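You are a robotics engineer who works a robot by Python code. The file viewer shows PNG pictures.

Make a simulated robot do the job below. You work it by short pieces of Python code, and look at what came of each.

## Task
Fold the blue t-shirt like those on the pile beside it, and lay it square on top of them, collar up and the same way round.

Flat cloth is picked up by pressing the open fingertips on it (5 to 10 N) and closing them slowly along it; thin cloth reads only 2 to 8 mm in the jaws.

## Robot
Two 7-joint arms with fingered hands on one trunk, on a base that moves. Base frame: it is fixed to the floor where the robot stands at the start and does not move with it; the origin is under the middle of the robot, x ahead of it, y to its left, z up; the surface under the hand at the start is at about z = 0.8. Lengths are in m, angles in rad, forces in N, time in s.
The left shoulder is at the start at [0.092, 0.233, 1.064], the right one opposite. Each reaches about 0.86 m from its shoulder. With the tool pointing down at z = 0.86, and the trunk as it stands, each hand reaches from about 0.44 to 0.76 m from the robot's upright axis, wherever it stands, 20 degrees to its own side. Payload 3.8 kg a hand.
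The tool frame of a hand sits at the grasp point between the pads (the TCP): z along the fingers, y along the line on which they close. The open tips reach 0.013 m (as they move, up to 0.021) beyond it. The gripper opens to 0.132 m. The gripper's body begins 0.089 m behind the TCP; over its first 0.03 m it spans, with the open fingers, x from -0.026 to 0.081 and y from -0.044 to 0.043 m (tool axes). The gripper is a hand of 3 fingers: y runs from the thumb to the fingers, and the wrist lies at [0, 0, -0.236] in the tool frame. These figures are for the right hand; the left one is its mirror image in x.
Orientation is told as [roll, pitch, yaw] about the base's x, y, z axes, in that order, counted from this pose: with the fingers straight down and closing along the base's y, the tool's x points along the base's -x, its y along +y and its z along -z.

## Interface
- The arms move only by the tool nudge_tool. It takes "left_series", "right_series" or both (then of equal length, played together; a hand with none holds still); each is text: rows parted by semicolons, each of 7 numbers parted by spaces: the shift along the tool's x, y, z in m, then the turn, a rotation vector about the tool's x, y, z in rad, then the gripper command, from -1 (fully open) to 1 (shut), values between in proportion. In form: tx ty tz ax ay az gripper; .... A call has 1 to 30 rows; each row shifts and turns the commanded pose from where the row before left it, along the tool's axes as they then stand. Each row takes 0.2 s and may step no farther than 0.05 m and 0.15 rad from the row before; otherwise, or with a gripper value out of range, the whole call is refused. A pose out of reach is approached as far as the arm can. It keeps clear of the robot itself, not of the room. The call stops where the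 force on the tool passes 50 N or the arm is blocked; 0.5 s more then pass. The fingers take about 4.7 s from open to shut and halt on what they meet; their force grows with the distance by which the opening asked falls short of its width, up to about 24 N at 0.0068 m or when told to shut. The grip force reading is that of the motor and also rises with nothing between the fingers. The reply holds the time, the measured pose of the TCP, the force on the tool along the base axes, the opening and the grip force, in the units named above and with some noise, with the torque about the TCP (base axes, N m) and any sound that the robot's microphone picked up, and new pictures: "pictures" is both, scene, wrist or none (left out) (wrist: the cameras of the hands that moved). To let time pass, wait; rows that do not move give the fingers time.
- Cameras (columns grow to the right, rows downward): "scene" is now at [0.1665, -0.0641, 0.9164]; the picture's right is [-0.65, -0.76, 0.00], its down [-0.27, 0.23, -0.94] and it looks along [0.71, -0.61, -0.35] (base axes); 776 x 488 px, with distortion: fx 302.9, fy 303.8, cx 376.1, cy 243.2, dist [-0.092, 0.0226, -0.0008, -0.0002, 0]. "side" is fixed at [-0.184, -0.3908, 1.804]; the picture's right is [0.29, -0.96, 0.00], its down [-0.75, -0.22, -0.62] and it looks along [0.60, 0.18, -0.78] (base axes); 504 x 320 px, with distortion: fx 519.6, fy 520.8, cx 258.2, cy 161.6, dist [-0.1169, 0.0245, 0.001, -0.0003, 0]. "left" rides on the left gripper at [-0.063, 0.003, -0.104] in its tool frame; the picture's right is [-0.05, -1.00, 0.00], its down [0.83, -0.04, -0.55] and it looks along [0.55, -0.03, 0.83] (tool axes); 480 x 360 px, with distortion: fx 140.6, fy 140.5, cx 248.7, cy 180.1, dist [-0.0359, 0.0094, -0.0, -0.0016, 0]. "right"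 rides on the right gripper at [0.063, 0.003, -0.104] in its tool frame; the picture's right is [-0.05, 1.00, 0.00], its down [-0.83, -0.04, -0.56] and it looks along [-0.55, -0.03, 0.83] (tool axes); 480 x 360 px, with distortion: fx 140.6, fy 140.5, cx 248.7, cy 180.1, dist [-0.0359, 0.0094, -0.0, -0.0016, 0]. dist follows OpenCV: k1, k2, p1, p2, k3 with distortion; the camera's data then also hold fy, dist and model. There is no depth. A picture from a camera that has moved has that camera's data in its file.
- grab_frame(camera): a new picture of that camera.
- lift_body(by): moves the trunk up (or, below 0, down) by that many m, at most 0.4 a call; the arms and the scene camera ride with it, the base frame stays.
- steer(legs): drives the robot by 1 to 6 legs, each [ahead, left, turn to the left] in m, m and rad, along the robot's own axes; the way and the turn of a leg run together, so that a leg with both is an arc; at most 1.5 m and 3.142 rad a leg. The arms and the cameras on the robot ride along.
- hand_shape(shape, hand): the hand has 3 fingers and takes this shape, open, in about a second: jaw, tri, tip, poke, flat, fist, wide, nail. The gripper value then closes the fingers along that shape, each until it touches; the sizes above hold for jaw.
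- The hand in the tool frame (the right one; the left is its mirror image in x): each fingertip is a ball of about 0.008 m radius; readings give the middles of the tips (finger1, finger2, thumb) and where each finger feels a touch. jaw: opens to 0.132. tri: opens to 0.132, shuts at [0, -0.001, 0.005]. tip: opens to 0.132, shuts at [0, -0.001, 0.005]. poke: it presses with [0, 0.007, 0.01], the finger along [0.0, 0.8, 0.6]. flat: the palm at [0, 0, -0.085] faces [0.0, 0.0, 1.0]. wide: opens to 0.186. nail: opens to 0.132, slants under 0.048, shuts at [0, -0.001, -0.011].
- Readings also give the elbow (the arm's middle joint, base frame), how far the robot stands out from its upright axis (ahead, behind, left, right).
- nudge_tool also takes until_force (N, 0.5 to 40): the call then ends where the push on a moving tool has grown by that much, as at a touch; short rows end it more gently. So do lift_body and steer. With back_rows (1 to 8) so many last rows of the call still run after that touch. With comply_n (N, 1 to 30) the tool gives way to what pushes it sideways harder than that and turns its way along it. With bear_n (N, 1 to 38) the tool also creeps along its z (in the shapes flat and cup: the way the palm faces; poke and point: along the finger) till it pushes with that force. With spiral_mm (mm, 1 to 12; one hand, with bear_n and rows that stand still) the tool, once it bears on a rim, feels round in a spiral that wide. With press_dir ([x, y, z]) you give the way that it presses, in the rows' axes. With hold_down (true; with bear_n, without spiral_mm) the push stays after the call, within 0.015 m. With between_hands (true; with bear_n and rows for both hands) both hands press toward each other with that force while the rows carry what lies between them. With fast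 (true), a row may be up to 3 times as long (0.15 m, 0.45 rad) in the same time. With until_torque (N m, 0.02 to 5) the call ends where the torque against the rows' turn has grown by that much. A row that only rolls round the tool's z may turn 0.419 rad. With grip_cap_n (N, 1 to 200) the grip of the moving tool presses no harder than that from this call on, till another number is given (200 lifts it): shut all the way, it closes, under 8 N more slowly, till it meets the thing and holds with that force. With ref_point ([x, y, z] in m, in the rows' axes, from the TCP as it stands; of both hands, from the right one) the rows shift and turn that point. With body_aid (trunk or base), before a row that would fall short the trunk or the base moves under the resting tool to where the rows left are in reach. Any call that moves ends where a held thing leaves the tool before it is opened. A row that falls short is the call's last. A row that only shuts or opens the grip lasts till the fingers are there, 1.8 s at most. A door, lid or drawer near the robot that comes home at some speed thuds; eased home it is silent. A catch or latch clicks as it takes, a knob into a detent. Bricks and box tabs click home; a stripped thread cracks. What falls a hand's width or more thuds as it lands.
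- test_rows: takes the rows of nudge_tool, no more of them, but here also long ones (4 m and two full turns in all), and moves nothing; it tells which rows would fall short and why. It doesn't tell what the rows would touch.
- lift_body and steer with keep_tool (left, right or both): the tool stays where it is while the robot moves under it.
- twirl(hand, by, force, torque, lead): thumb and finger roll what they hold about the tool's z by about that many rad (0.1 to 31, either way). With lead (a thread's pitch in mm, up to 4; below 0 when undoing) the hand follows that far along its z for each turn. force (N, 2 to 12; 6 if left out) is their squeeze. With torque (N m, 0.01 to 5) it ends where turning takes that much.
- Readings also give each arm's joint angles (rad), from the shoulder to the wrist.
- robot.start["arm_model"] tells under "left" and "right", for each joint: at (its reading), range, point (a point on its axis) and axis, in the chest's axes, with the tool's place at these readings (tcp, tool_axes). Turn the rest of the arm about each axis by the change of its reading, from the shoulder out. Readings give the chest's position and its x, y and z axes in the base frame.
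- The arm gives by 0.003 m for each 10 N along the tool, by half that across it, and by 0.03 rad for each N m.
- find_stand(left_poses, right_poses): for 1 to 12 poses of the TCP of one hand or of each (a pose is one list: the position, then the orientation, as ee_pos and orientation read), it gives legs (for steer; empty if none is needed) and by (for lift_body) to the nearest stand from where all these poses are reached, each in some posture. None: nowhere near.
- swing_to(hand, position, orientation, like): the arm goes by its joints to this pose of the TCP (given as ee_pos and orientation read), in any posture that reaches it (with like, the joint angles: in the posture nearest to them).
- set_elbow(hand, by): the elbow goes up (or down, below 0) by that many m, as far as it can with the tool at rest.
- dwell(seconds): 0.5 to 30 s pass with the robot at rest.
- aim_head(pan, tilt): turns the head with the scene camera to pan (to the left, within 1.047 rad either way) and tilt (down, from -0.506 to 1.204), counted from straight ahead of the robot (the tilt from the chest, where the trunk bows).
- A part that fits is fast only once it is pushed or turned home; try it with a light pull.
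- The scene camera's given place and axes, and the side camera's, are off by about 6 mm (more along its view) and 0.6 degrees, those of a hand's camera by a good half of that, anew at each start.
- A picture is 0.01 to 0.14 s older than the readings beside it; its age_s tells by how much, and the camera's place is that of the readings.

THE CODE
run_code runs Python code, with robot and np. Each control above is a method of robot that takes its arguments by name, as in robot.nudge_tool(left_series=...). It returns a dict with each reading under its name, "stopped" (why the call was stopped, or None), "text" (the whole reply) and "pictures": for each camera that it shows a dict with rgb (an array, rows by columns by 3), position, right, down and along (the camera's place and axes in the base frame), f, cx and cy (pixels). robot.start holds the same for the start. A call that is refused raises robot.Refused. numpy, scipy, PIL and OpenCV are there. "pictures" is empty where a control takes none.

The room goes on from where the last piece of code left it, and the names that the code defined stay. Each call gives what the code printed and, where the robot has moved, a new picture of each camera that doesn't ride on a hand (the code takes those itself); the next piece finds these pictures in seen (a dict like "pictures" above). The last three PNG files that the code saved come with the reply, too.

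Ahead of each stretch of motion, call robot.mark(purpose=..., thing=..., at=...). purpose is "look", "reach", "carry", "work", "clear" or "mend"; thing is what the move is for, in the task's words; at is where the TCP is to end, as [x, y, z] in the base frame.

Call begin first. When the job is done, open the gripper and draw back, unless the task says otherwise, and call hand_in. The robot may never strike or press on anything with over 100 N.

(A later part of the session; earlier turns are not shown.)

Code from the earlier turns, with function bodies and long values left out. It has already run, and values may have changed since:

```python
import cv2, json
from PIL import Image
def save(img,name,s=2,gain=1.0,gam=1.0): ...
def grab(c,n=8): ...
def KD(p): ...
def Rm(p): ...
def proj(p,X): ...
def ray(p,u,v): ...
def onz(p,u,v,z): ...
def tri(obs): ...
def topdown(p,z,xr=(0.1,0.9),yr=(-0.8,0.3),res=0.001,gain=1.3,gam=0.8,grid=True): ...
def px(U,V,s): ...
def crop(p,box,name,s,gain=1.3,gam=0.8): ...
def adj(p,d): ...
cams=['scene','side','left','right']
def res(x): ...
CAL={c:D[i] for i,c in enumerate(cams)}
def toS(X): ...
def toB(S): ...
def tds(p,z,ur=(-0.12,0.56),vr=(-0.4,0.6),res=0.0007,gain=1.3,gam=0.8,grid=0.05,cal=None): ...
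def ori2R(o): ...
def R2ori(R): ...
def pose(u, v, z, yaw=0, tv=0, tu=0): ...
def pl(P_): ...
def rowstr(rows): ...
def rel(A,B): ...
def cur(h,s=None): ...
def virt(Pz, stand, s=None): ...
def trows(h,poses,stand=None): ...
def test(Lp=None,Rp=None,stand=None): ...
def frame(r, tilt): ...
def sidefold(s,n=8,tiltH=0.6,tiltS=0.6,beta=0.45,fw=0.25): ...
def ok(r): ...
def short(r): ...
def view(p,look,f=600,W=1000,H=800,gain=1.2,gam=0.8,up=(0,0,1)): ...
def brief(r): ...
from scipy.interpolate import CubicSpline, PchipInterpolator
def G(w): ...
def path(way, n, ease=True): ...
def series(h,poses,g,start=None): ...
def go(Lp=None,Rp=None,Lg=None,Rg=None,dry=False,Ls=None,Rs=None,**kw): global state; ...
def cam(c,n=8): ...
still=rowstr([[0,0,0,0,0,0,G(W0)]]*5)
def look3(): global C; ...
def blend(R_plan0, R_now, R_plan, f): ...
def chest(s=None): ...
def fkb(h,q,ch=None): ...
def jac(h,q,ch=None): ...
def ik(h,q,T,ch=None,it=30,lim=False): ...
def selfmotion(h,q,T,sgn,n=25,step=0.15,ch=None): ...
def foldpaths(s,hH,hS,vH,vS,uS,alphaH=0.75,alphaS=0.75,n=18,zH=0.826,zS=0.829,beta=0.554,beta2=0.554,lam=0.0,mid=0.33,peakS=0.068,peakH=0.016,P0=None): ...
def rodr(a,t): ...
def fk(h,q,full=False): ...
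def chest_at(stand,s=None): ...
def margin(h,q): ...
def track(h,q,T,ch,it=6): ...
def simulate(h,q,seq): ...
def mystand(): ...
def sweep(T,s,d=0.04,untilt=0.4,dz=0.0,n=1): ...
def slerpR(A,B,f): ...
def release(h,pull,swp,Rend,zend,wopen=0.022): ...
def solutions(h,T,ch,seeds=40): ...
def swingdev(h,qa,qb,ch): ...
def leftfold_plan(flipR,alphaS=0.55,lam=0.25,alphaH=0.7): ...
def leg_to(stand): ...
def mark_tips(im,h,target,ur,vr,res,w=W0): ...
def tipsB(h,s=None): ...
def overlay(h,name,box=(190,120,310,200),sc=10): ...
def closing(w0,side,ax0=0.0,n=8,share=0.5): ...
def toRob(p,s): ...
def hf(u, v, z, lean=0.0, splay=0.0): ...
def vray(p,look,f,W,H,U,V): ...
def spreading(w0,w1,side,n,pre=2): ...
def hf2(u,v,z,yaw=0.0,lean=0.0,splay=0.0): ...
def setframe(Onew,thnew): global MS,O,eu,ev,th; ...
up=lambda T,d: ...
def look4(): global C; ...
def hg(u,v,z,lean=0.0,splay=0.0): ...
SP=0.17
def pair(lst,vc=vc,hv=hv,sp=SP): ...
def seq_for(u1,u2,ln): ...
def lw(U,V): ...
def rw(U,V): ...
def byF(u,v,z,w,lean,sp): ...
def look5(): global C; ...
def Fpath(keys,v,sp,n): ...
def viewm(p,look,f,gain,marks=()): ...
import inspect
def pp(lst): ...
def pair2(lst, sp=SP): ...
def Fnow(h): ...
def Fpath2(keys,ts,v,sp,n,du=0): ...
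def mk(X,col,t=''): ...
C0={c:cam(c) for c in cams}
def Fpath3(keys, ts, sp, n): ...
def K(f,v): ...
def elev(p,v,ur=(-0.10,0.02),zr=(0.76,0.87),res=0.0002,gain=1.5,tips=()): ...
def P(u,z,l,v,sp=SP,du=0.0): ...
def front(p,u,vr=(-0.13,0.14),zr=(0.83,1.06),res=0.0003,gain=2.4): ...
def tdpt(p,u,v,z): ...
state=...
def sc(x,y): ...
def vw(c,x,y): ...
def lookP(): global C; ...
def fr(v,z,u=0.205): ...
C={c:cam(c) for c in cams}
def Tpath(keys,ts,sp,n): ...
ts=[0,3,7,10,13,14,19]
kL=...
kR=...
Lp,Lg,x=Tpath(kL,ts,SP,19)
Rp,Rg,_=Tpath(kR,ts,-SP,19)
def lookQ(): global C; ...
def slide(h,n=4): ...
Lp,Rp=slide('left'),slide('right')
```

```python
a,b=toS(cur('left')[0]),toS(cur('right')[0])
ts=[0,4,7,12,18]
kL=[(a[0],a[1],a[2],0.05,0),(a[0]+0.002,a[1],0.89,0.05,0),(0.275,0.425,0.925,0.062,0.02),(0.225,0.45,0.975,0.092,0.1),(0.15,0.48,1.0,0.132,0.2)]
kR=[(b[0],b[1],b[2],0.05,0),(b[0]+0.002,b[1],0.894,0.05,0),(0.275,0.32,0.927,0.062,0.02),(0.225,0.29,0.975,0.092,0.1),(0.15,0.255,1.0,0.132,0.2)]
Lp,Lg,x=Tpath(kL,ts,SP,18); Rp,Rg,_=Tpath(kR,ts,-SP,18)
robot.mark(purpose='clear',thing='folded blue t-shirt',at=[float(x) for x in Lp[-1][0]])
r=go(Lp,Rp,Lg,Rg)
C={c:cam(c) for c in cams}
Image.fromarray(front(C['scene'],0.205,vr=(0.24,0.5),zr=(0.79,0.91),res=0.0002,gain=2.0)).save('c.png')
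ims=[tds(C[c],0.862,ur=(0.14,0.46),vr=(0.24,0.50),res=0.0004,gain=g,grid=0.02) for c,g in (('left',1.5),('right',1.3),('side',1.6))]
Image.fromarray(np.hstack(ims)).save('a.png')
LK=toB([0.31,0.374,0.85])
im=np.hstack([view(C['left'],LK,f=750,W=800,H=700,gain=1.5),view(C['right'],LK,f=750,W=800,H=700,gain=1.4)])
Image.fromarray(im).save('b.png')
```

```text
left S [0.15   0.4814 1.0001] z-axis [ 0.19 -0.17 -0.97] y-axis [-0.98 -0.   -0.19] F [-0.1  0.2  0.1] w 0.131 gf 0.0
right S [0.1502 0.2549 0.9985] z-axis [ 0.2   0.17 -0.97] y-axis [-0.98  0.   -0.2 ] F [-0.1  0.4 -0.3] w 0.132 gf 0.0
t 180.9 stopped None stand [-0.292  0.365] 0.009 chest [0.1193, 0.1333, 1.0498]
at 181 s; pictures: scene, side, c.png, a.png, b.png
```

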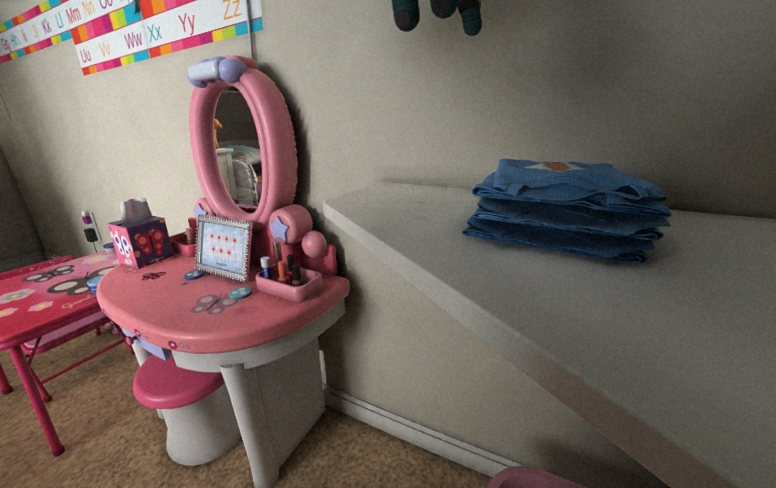

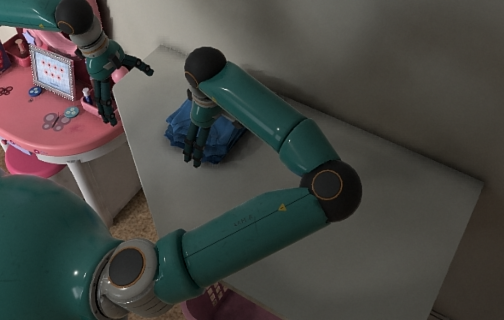

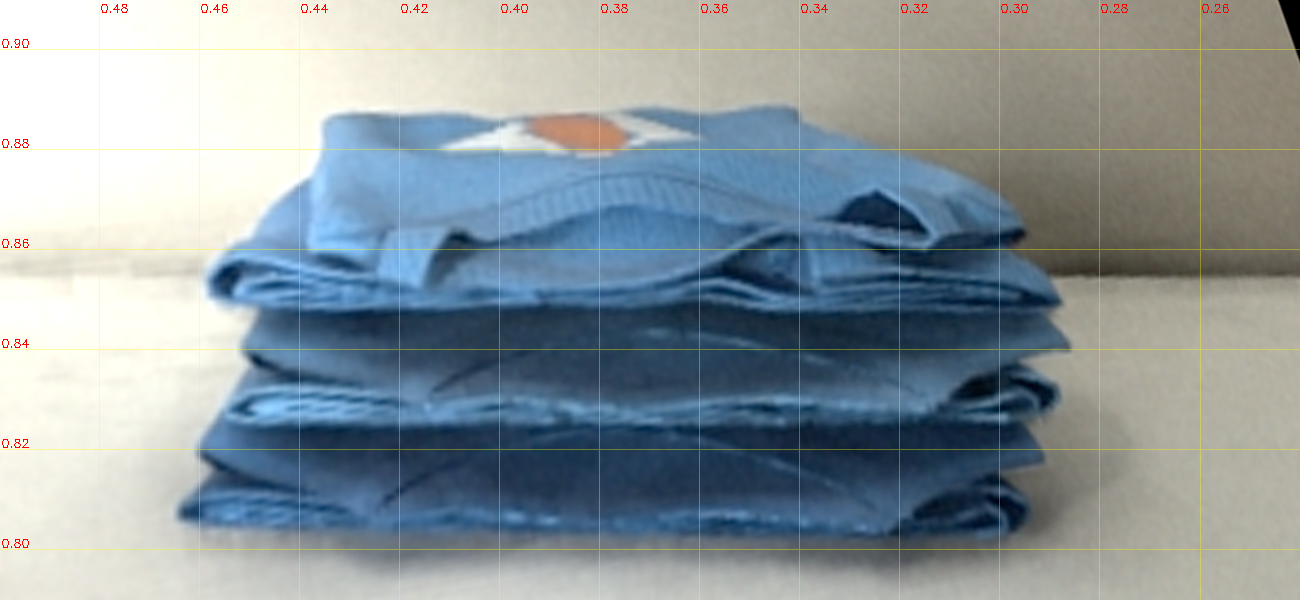

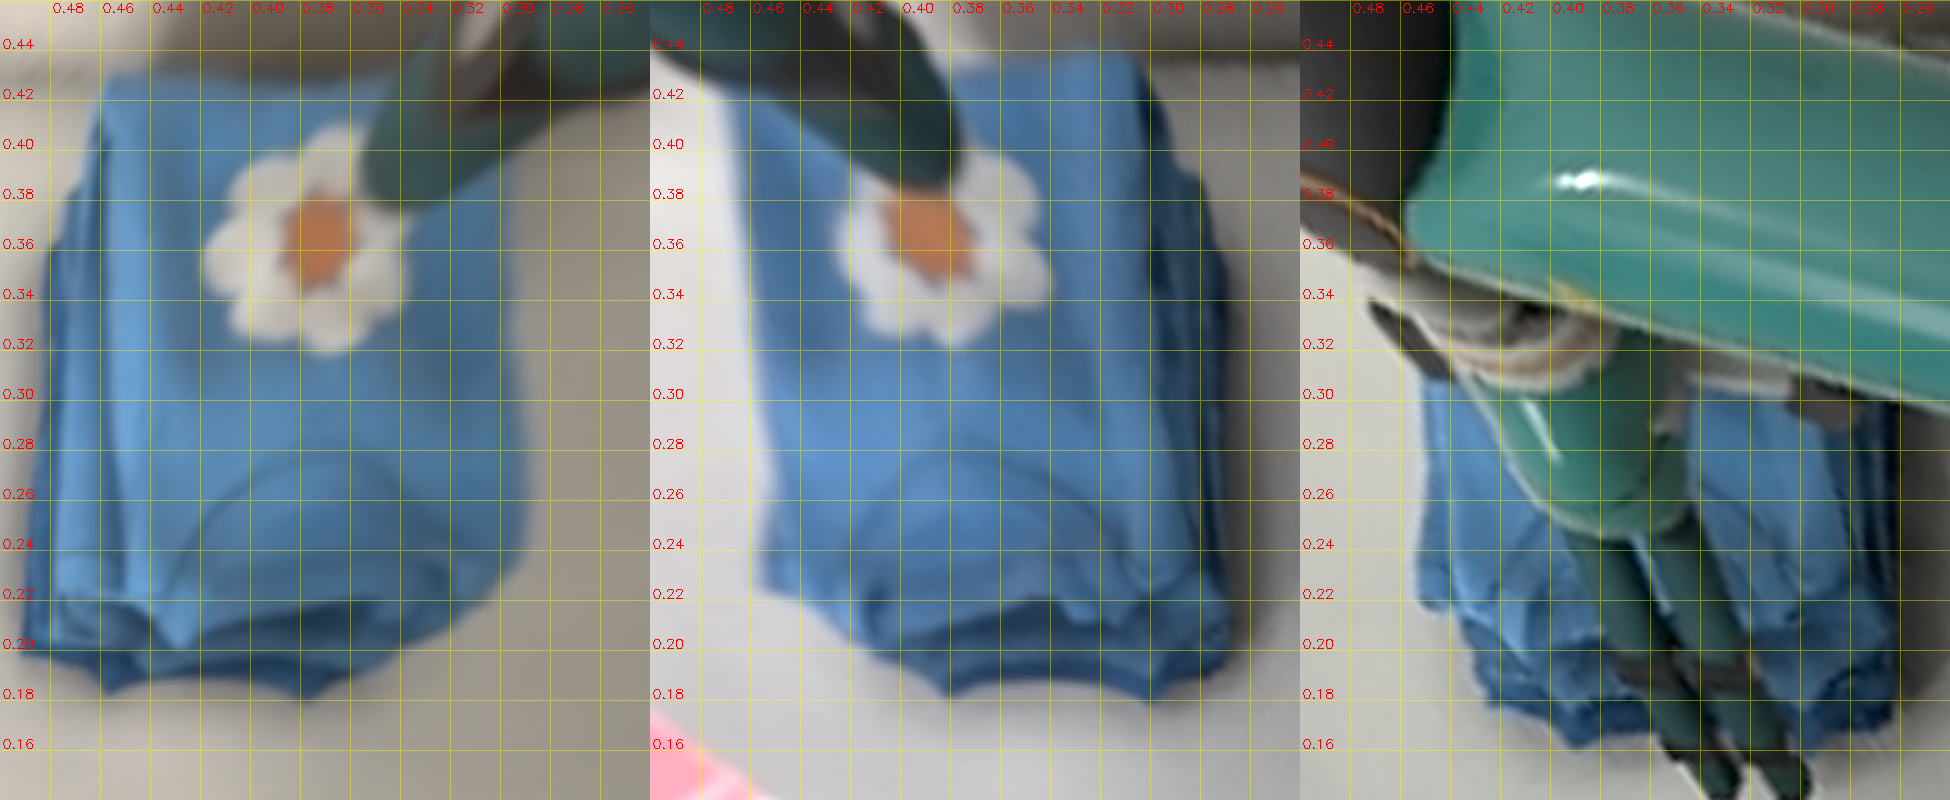

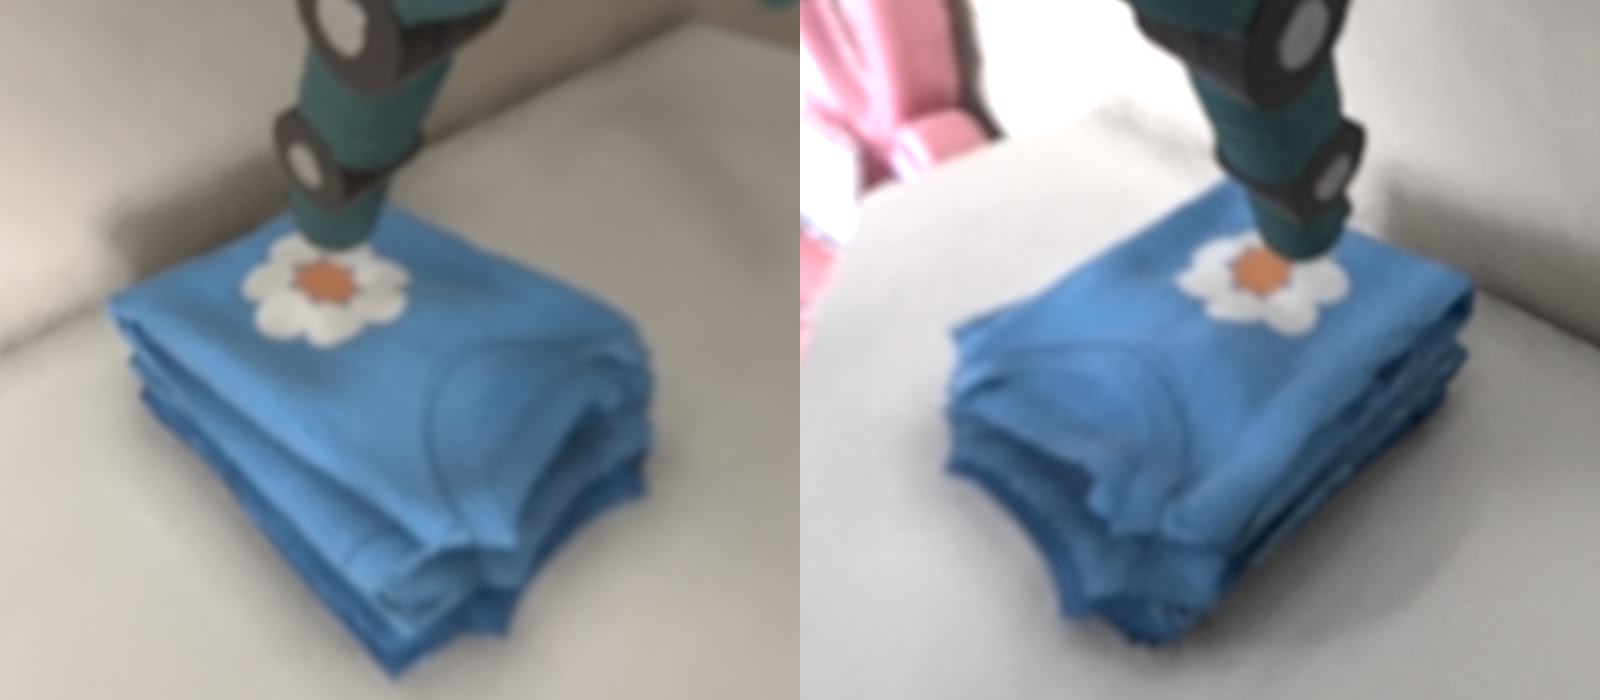

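```python
pts={'flower':[tdpt(C['left'],0.364,0.372,0.862),tdpt(C['right'],0.366,0.388,0.862),fr(0.384,0.883)],
     'tipL':[tdpt(C['left'],0.201,0.428,0.862),fr(0.415,0.853)],
     'tipR':[tdpt(C['right'],0.209,0.313,0.862),fr(0.313,0.861)]}
for k,o in pts.items():
    X,e=tri(o); print(k,np.round(toS(X),4),e)
S0=robot.start['pictures']
def g(a,k=1.8): return np.clip(np.clip(a/255*k,0,1)**0.8*255,0,255).astype(np.uint8)
Image.fromarray(cv2.resize(np.hstack([g(S0['side']['rgb']),g(C['side']['rgb'])]),None,fx=1.8,fy=1.8,interpolation=cv2.INTER_CUBIC)).save('a.png')
p0=adj(S0['scene'],CAL['scene'])
Image.fromarray(np.hstack([tds(p,0.3,ur=(-0.3,0.5),vr=(-0.4,0.6),res=0.0015,gain=1.8,grid=0.1) for p in (p0,C0['scene'])])).save('b.png')
```

```text
flower [0.3558 0.3766 0.87  ] [array([-0.3,  0.7]), array([-0. , -1.3]), array([-2.9, -1.1])]
tipL [0.2056 0.4177 0.8511] [array([0.3, 1.6]), array([-3.2,  1.5])]
tipR [0.2089 0.3126 0.8609] [array([ 0.2, -0.5]), array([-0.8, -0.7])]
at 181 s; pictures: a.png, b.png
```

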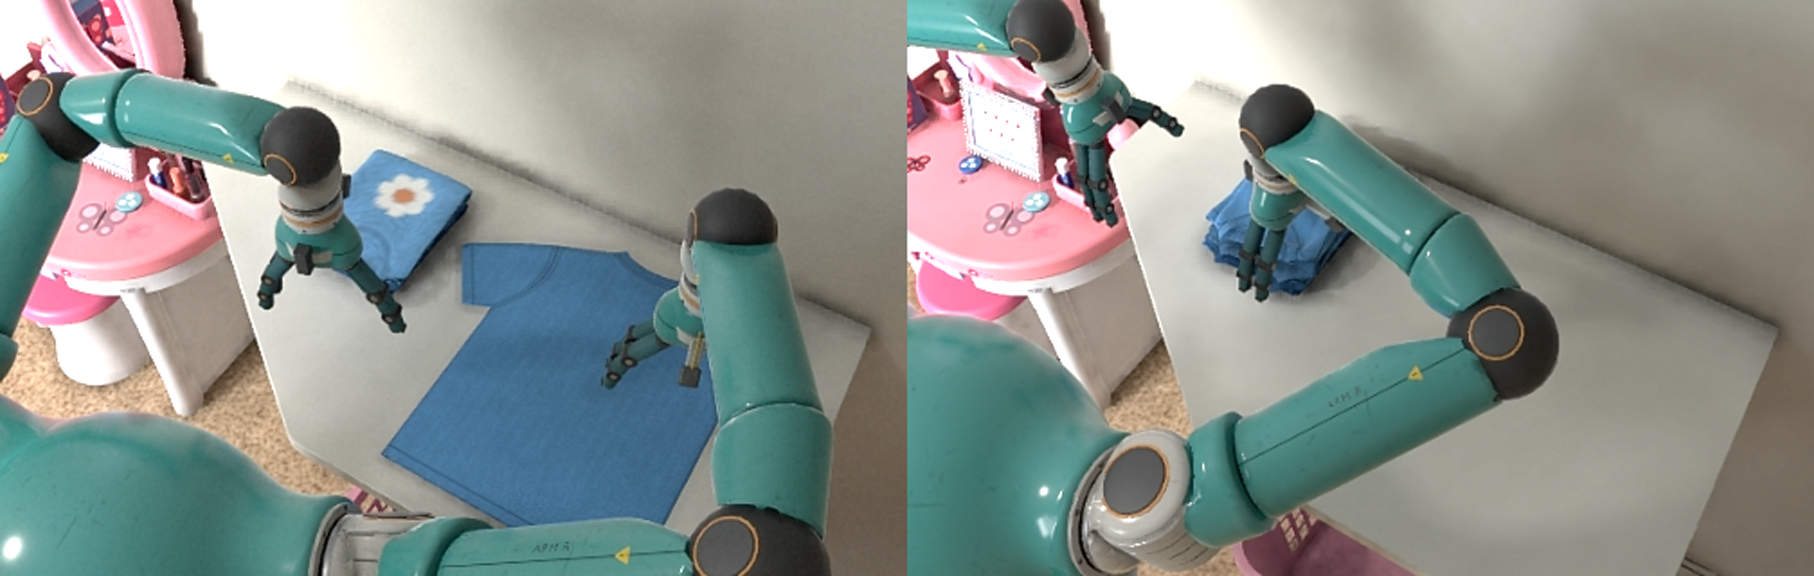

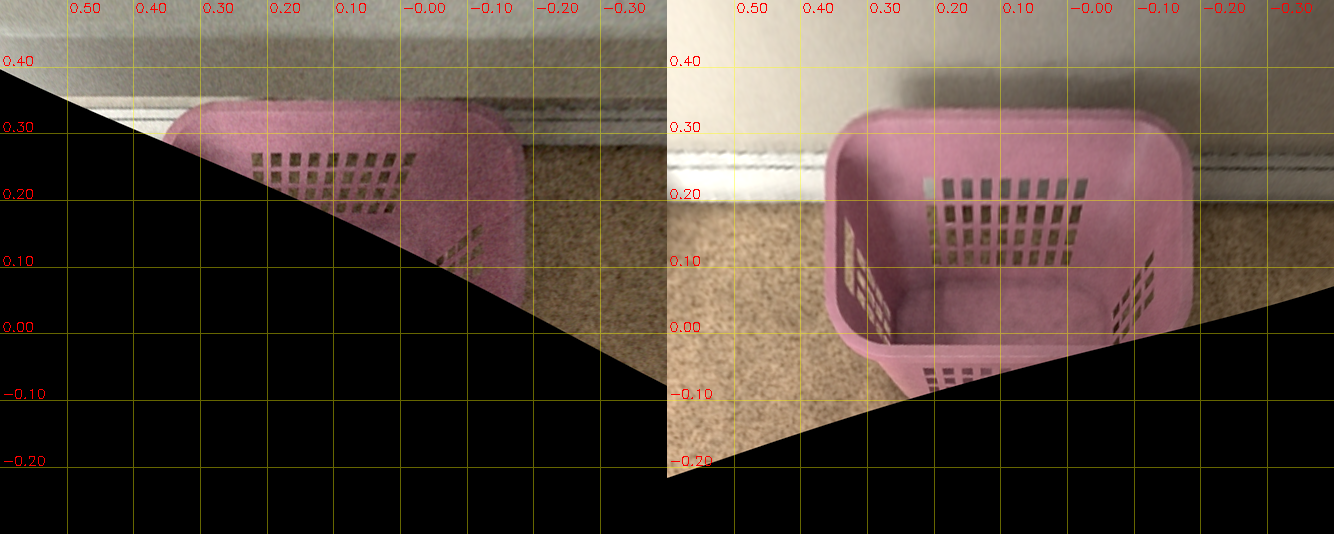

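Request:
hand_in()

```text
Handed in.
```

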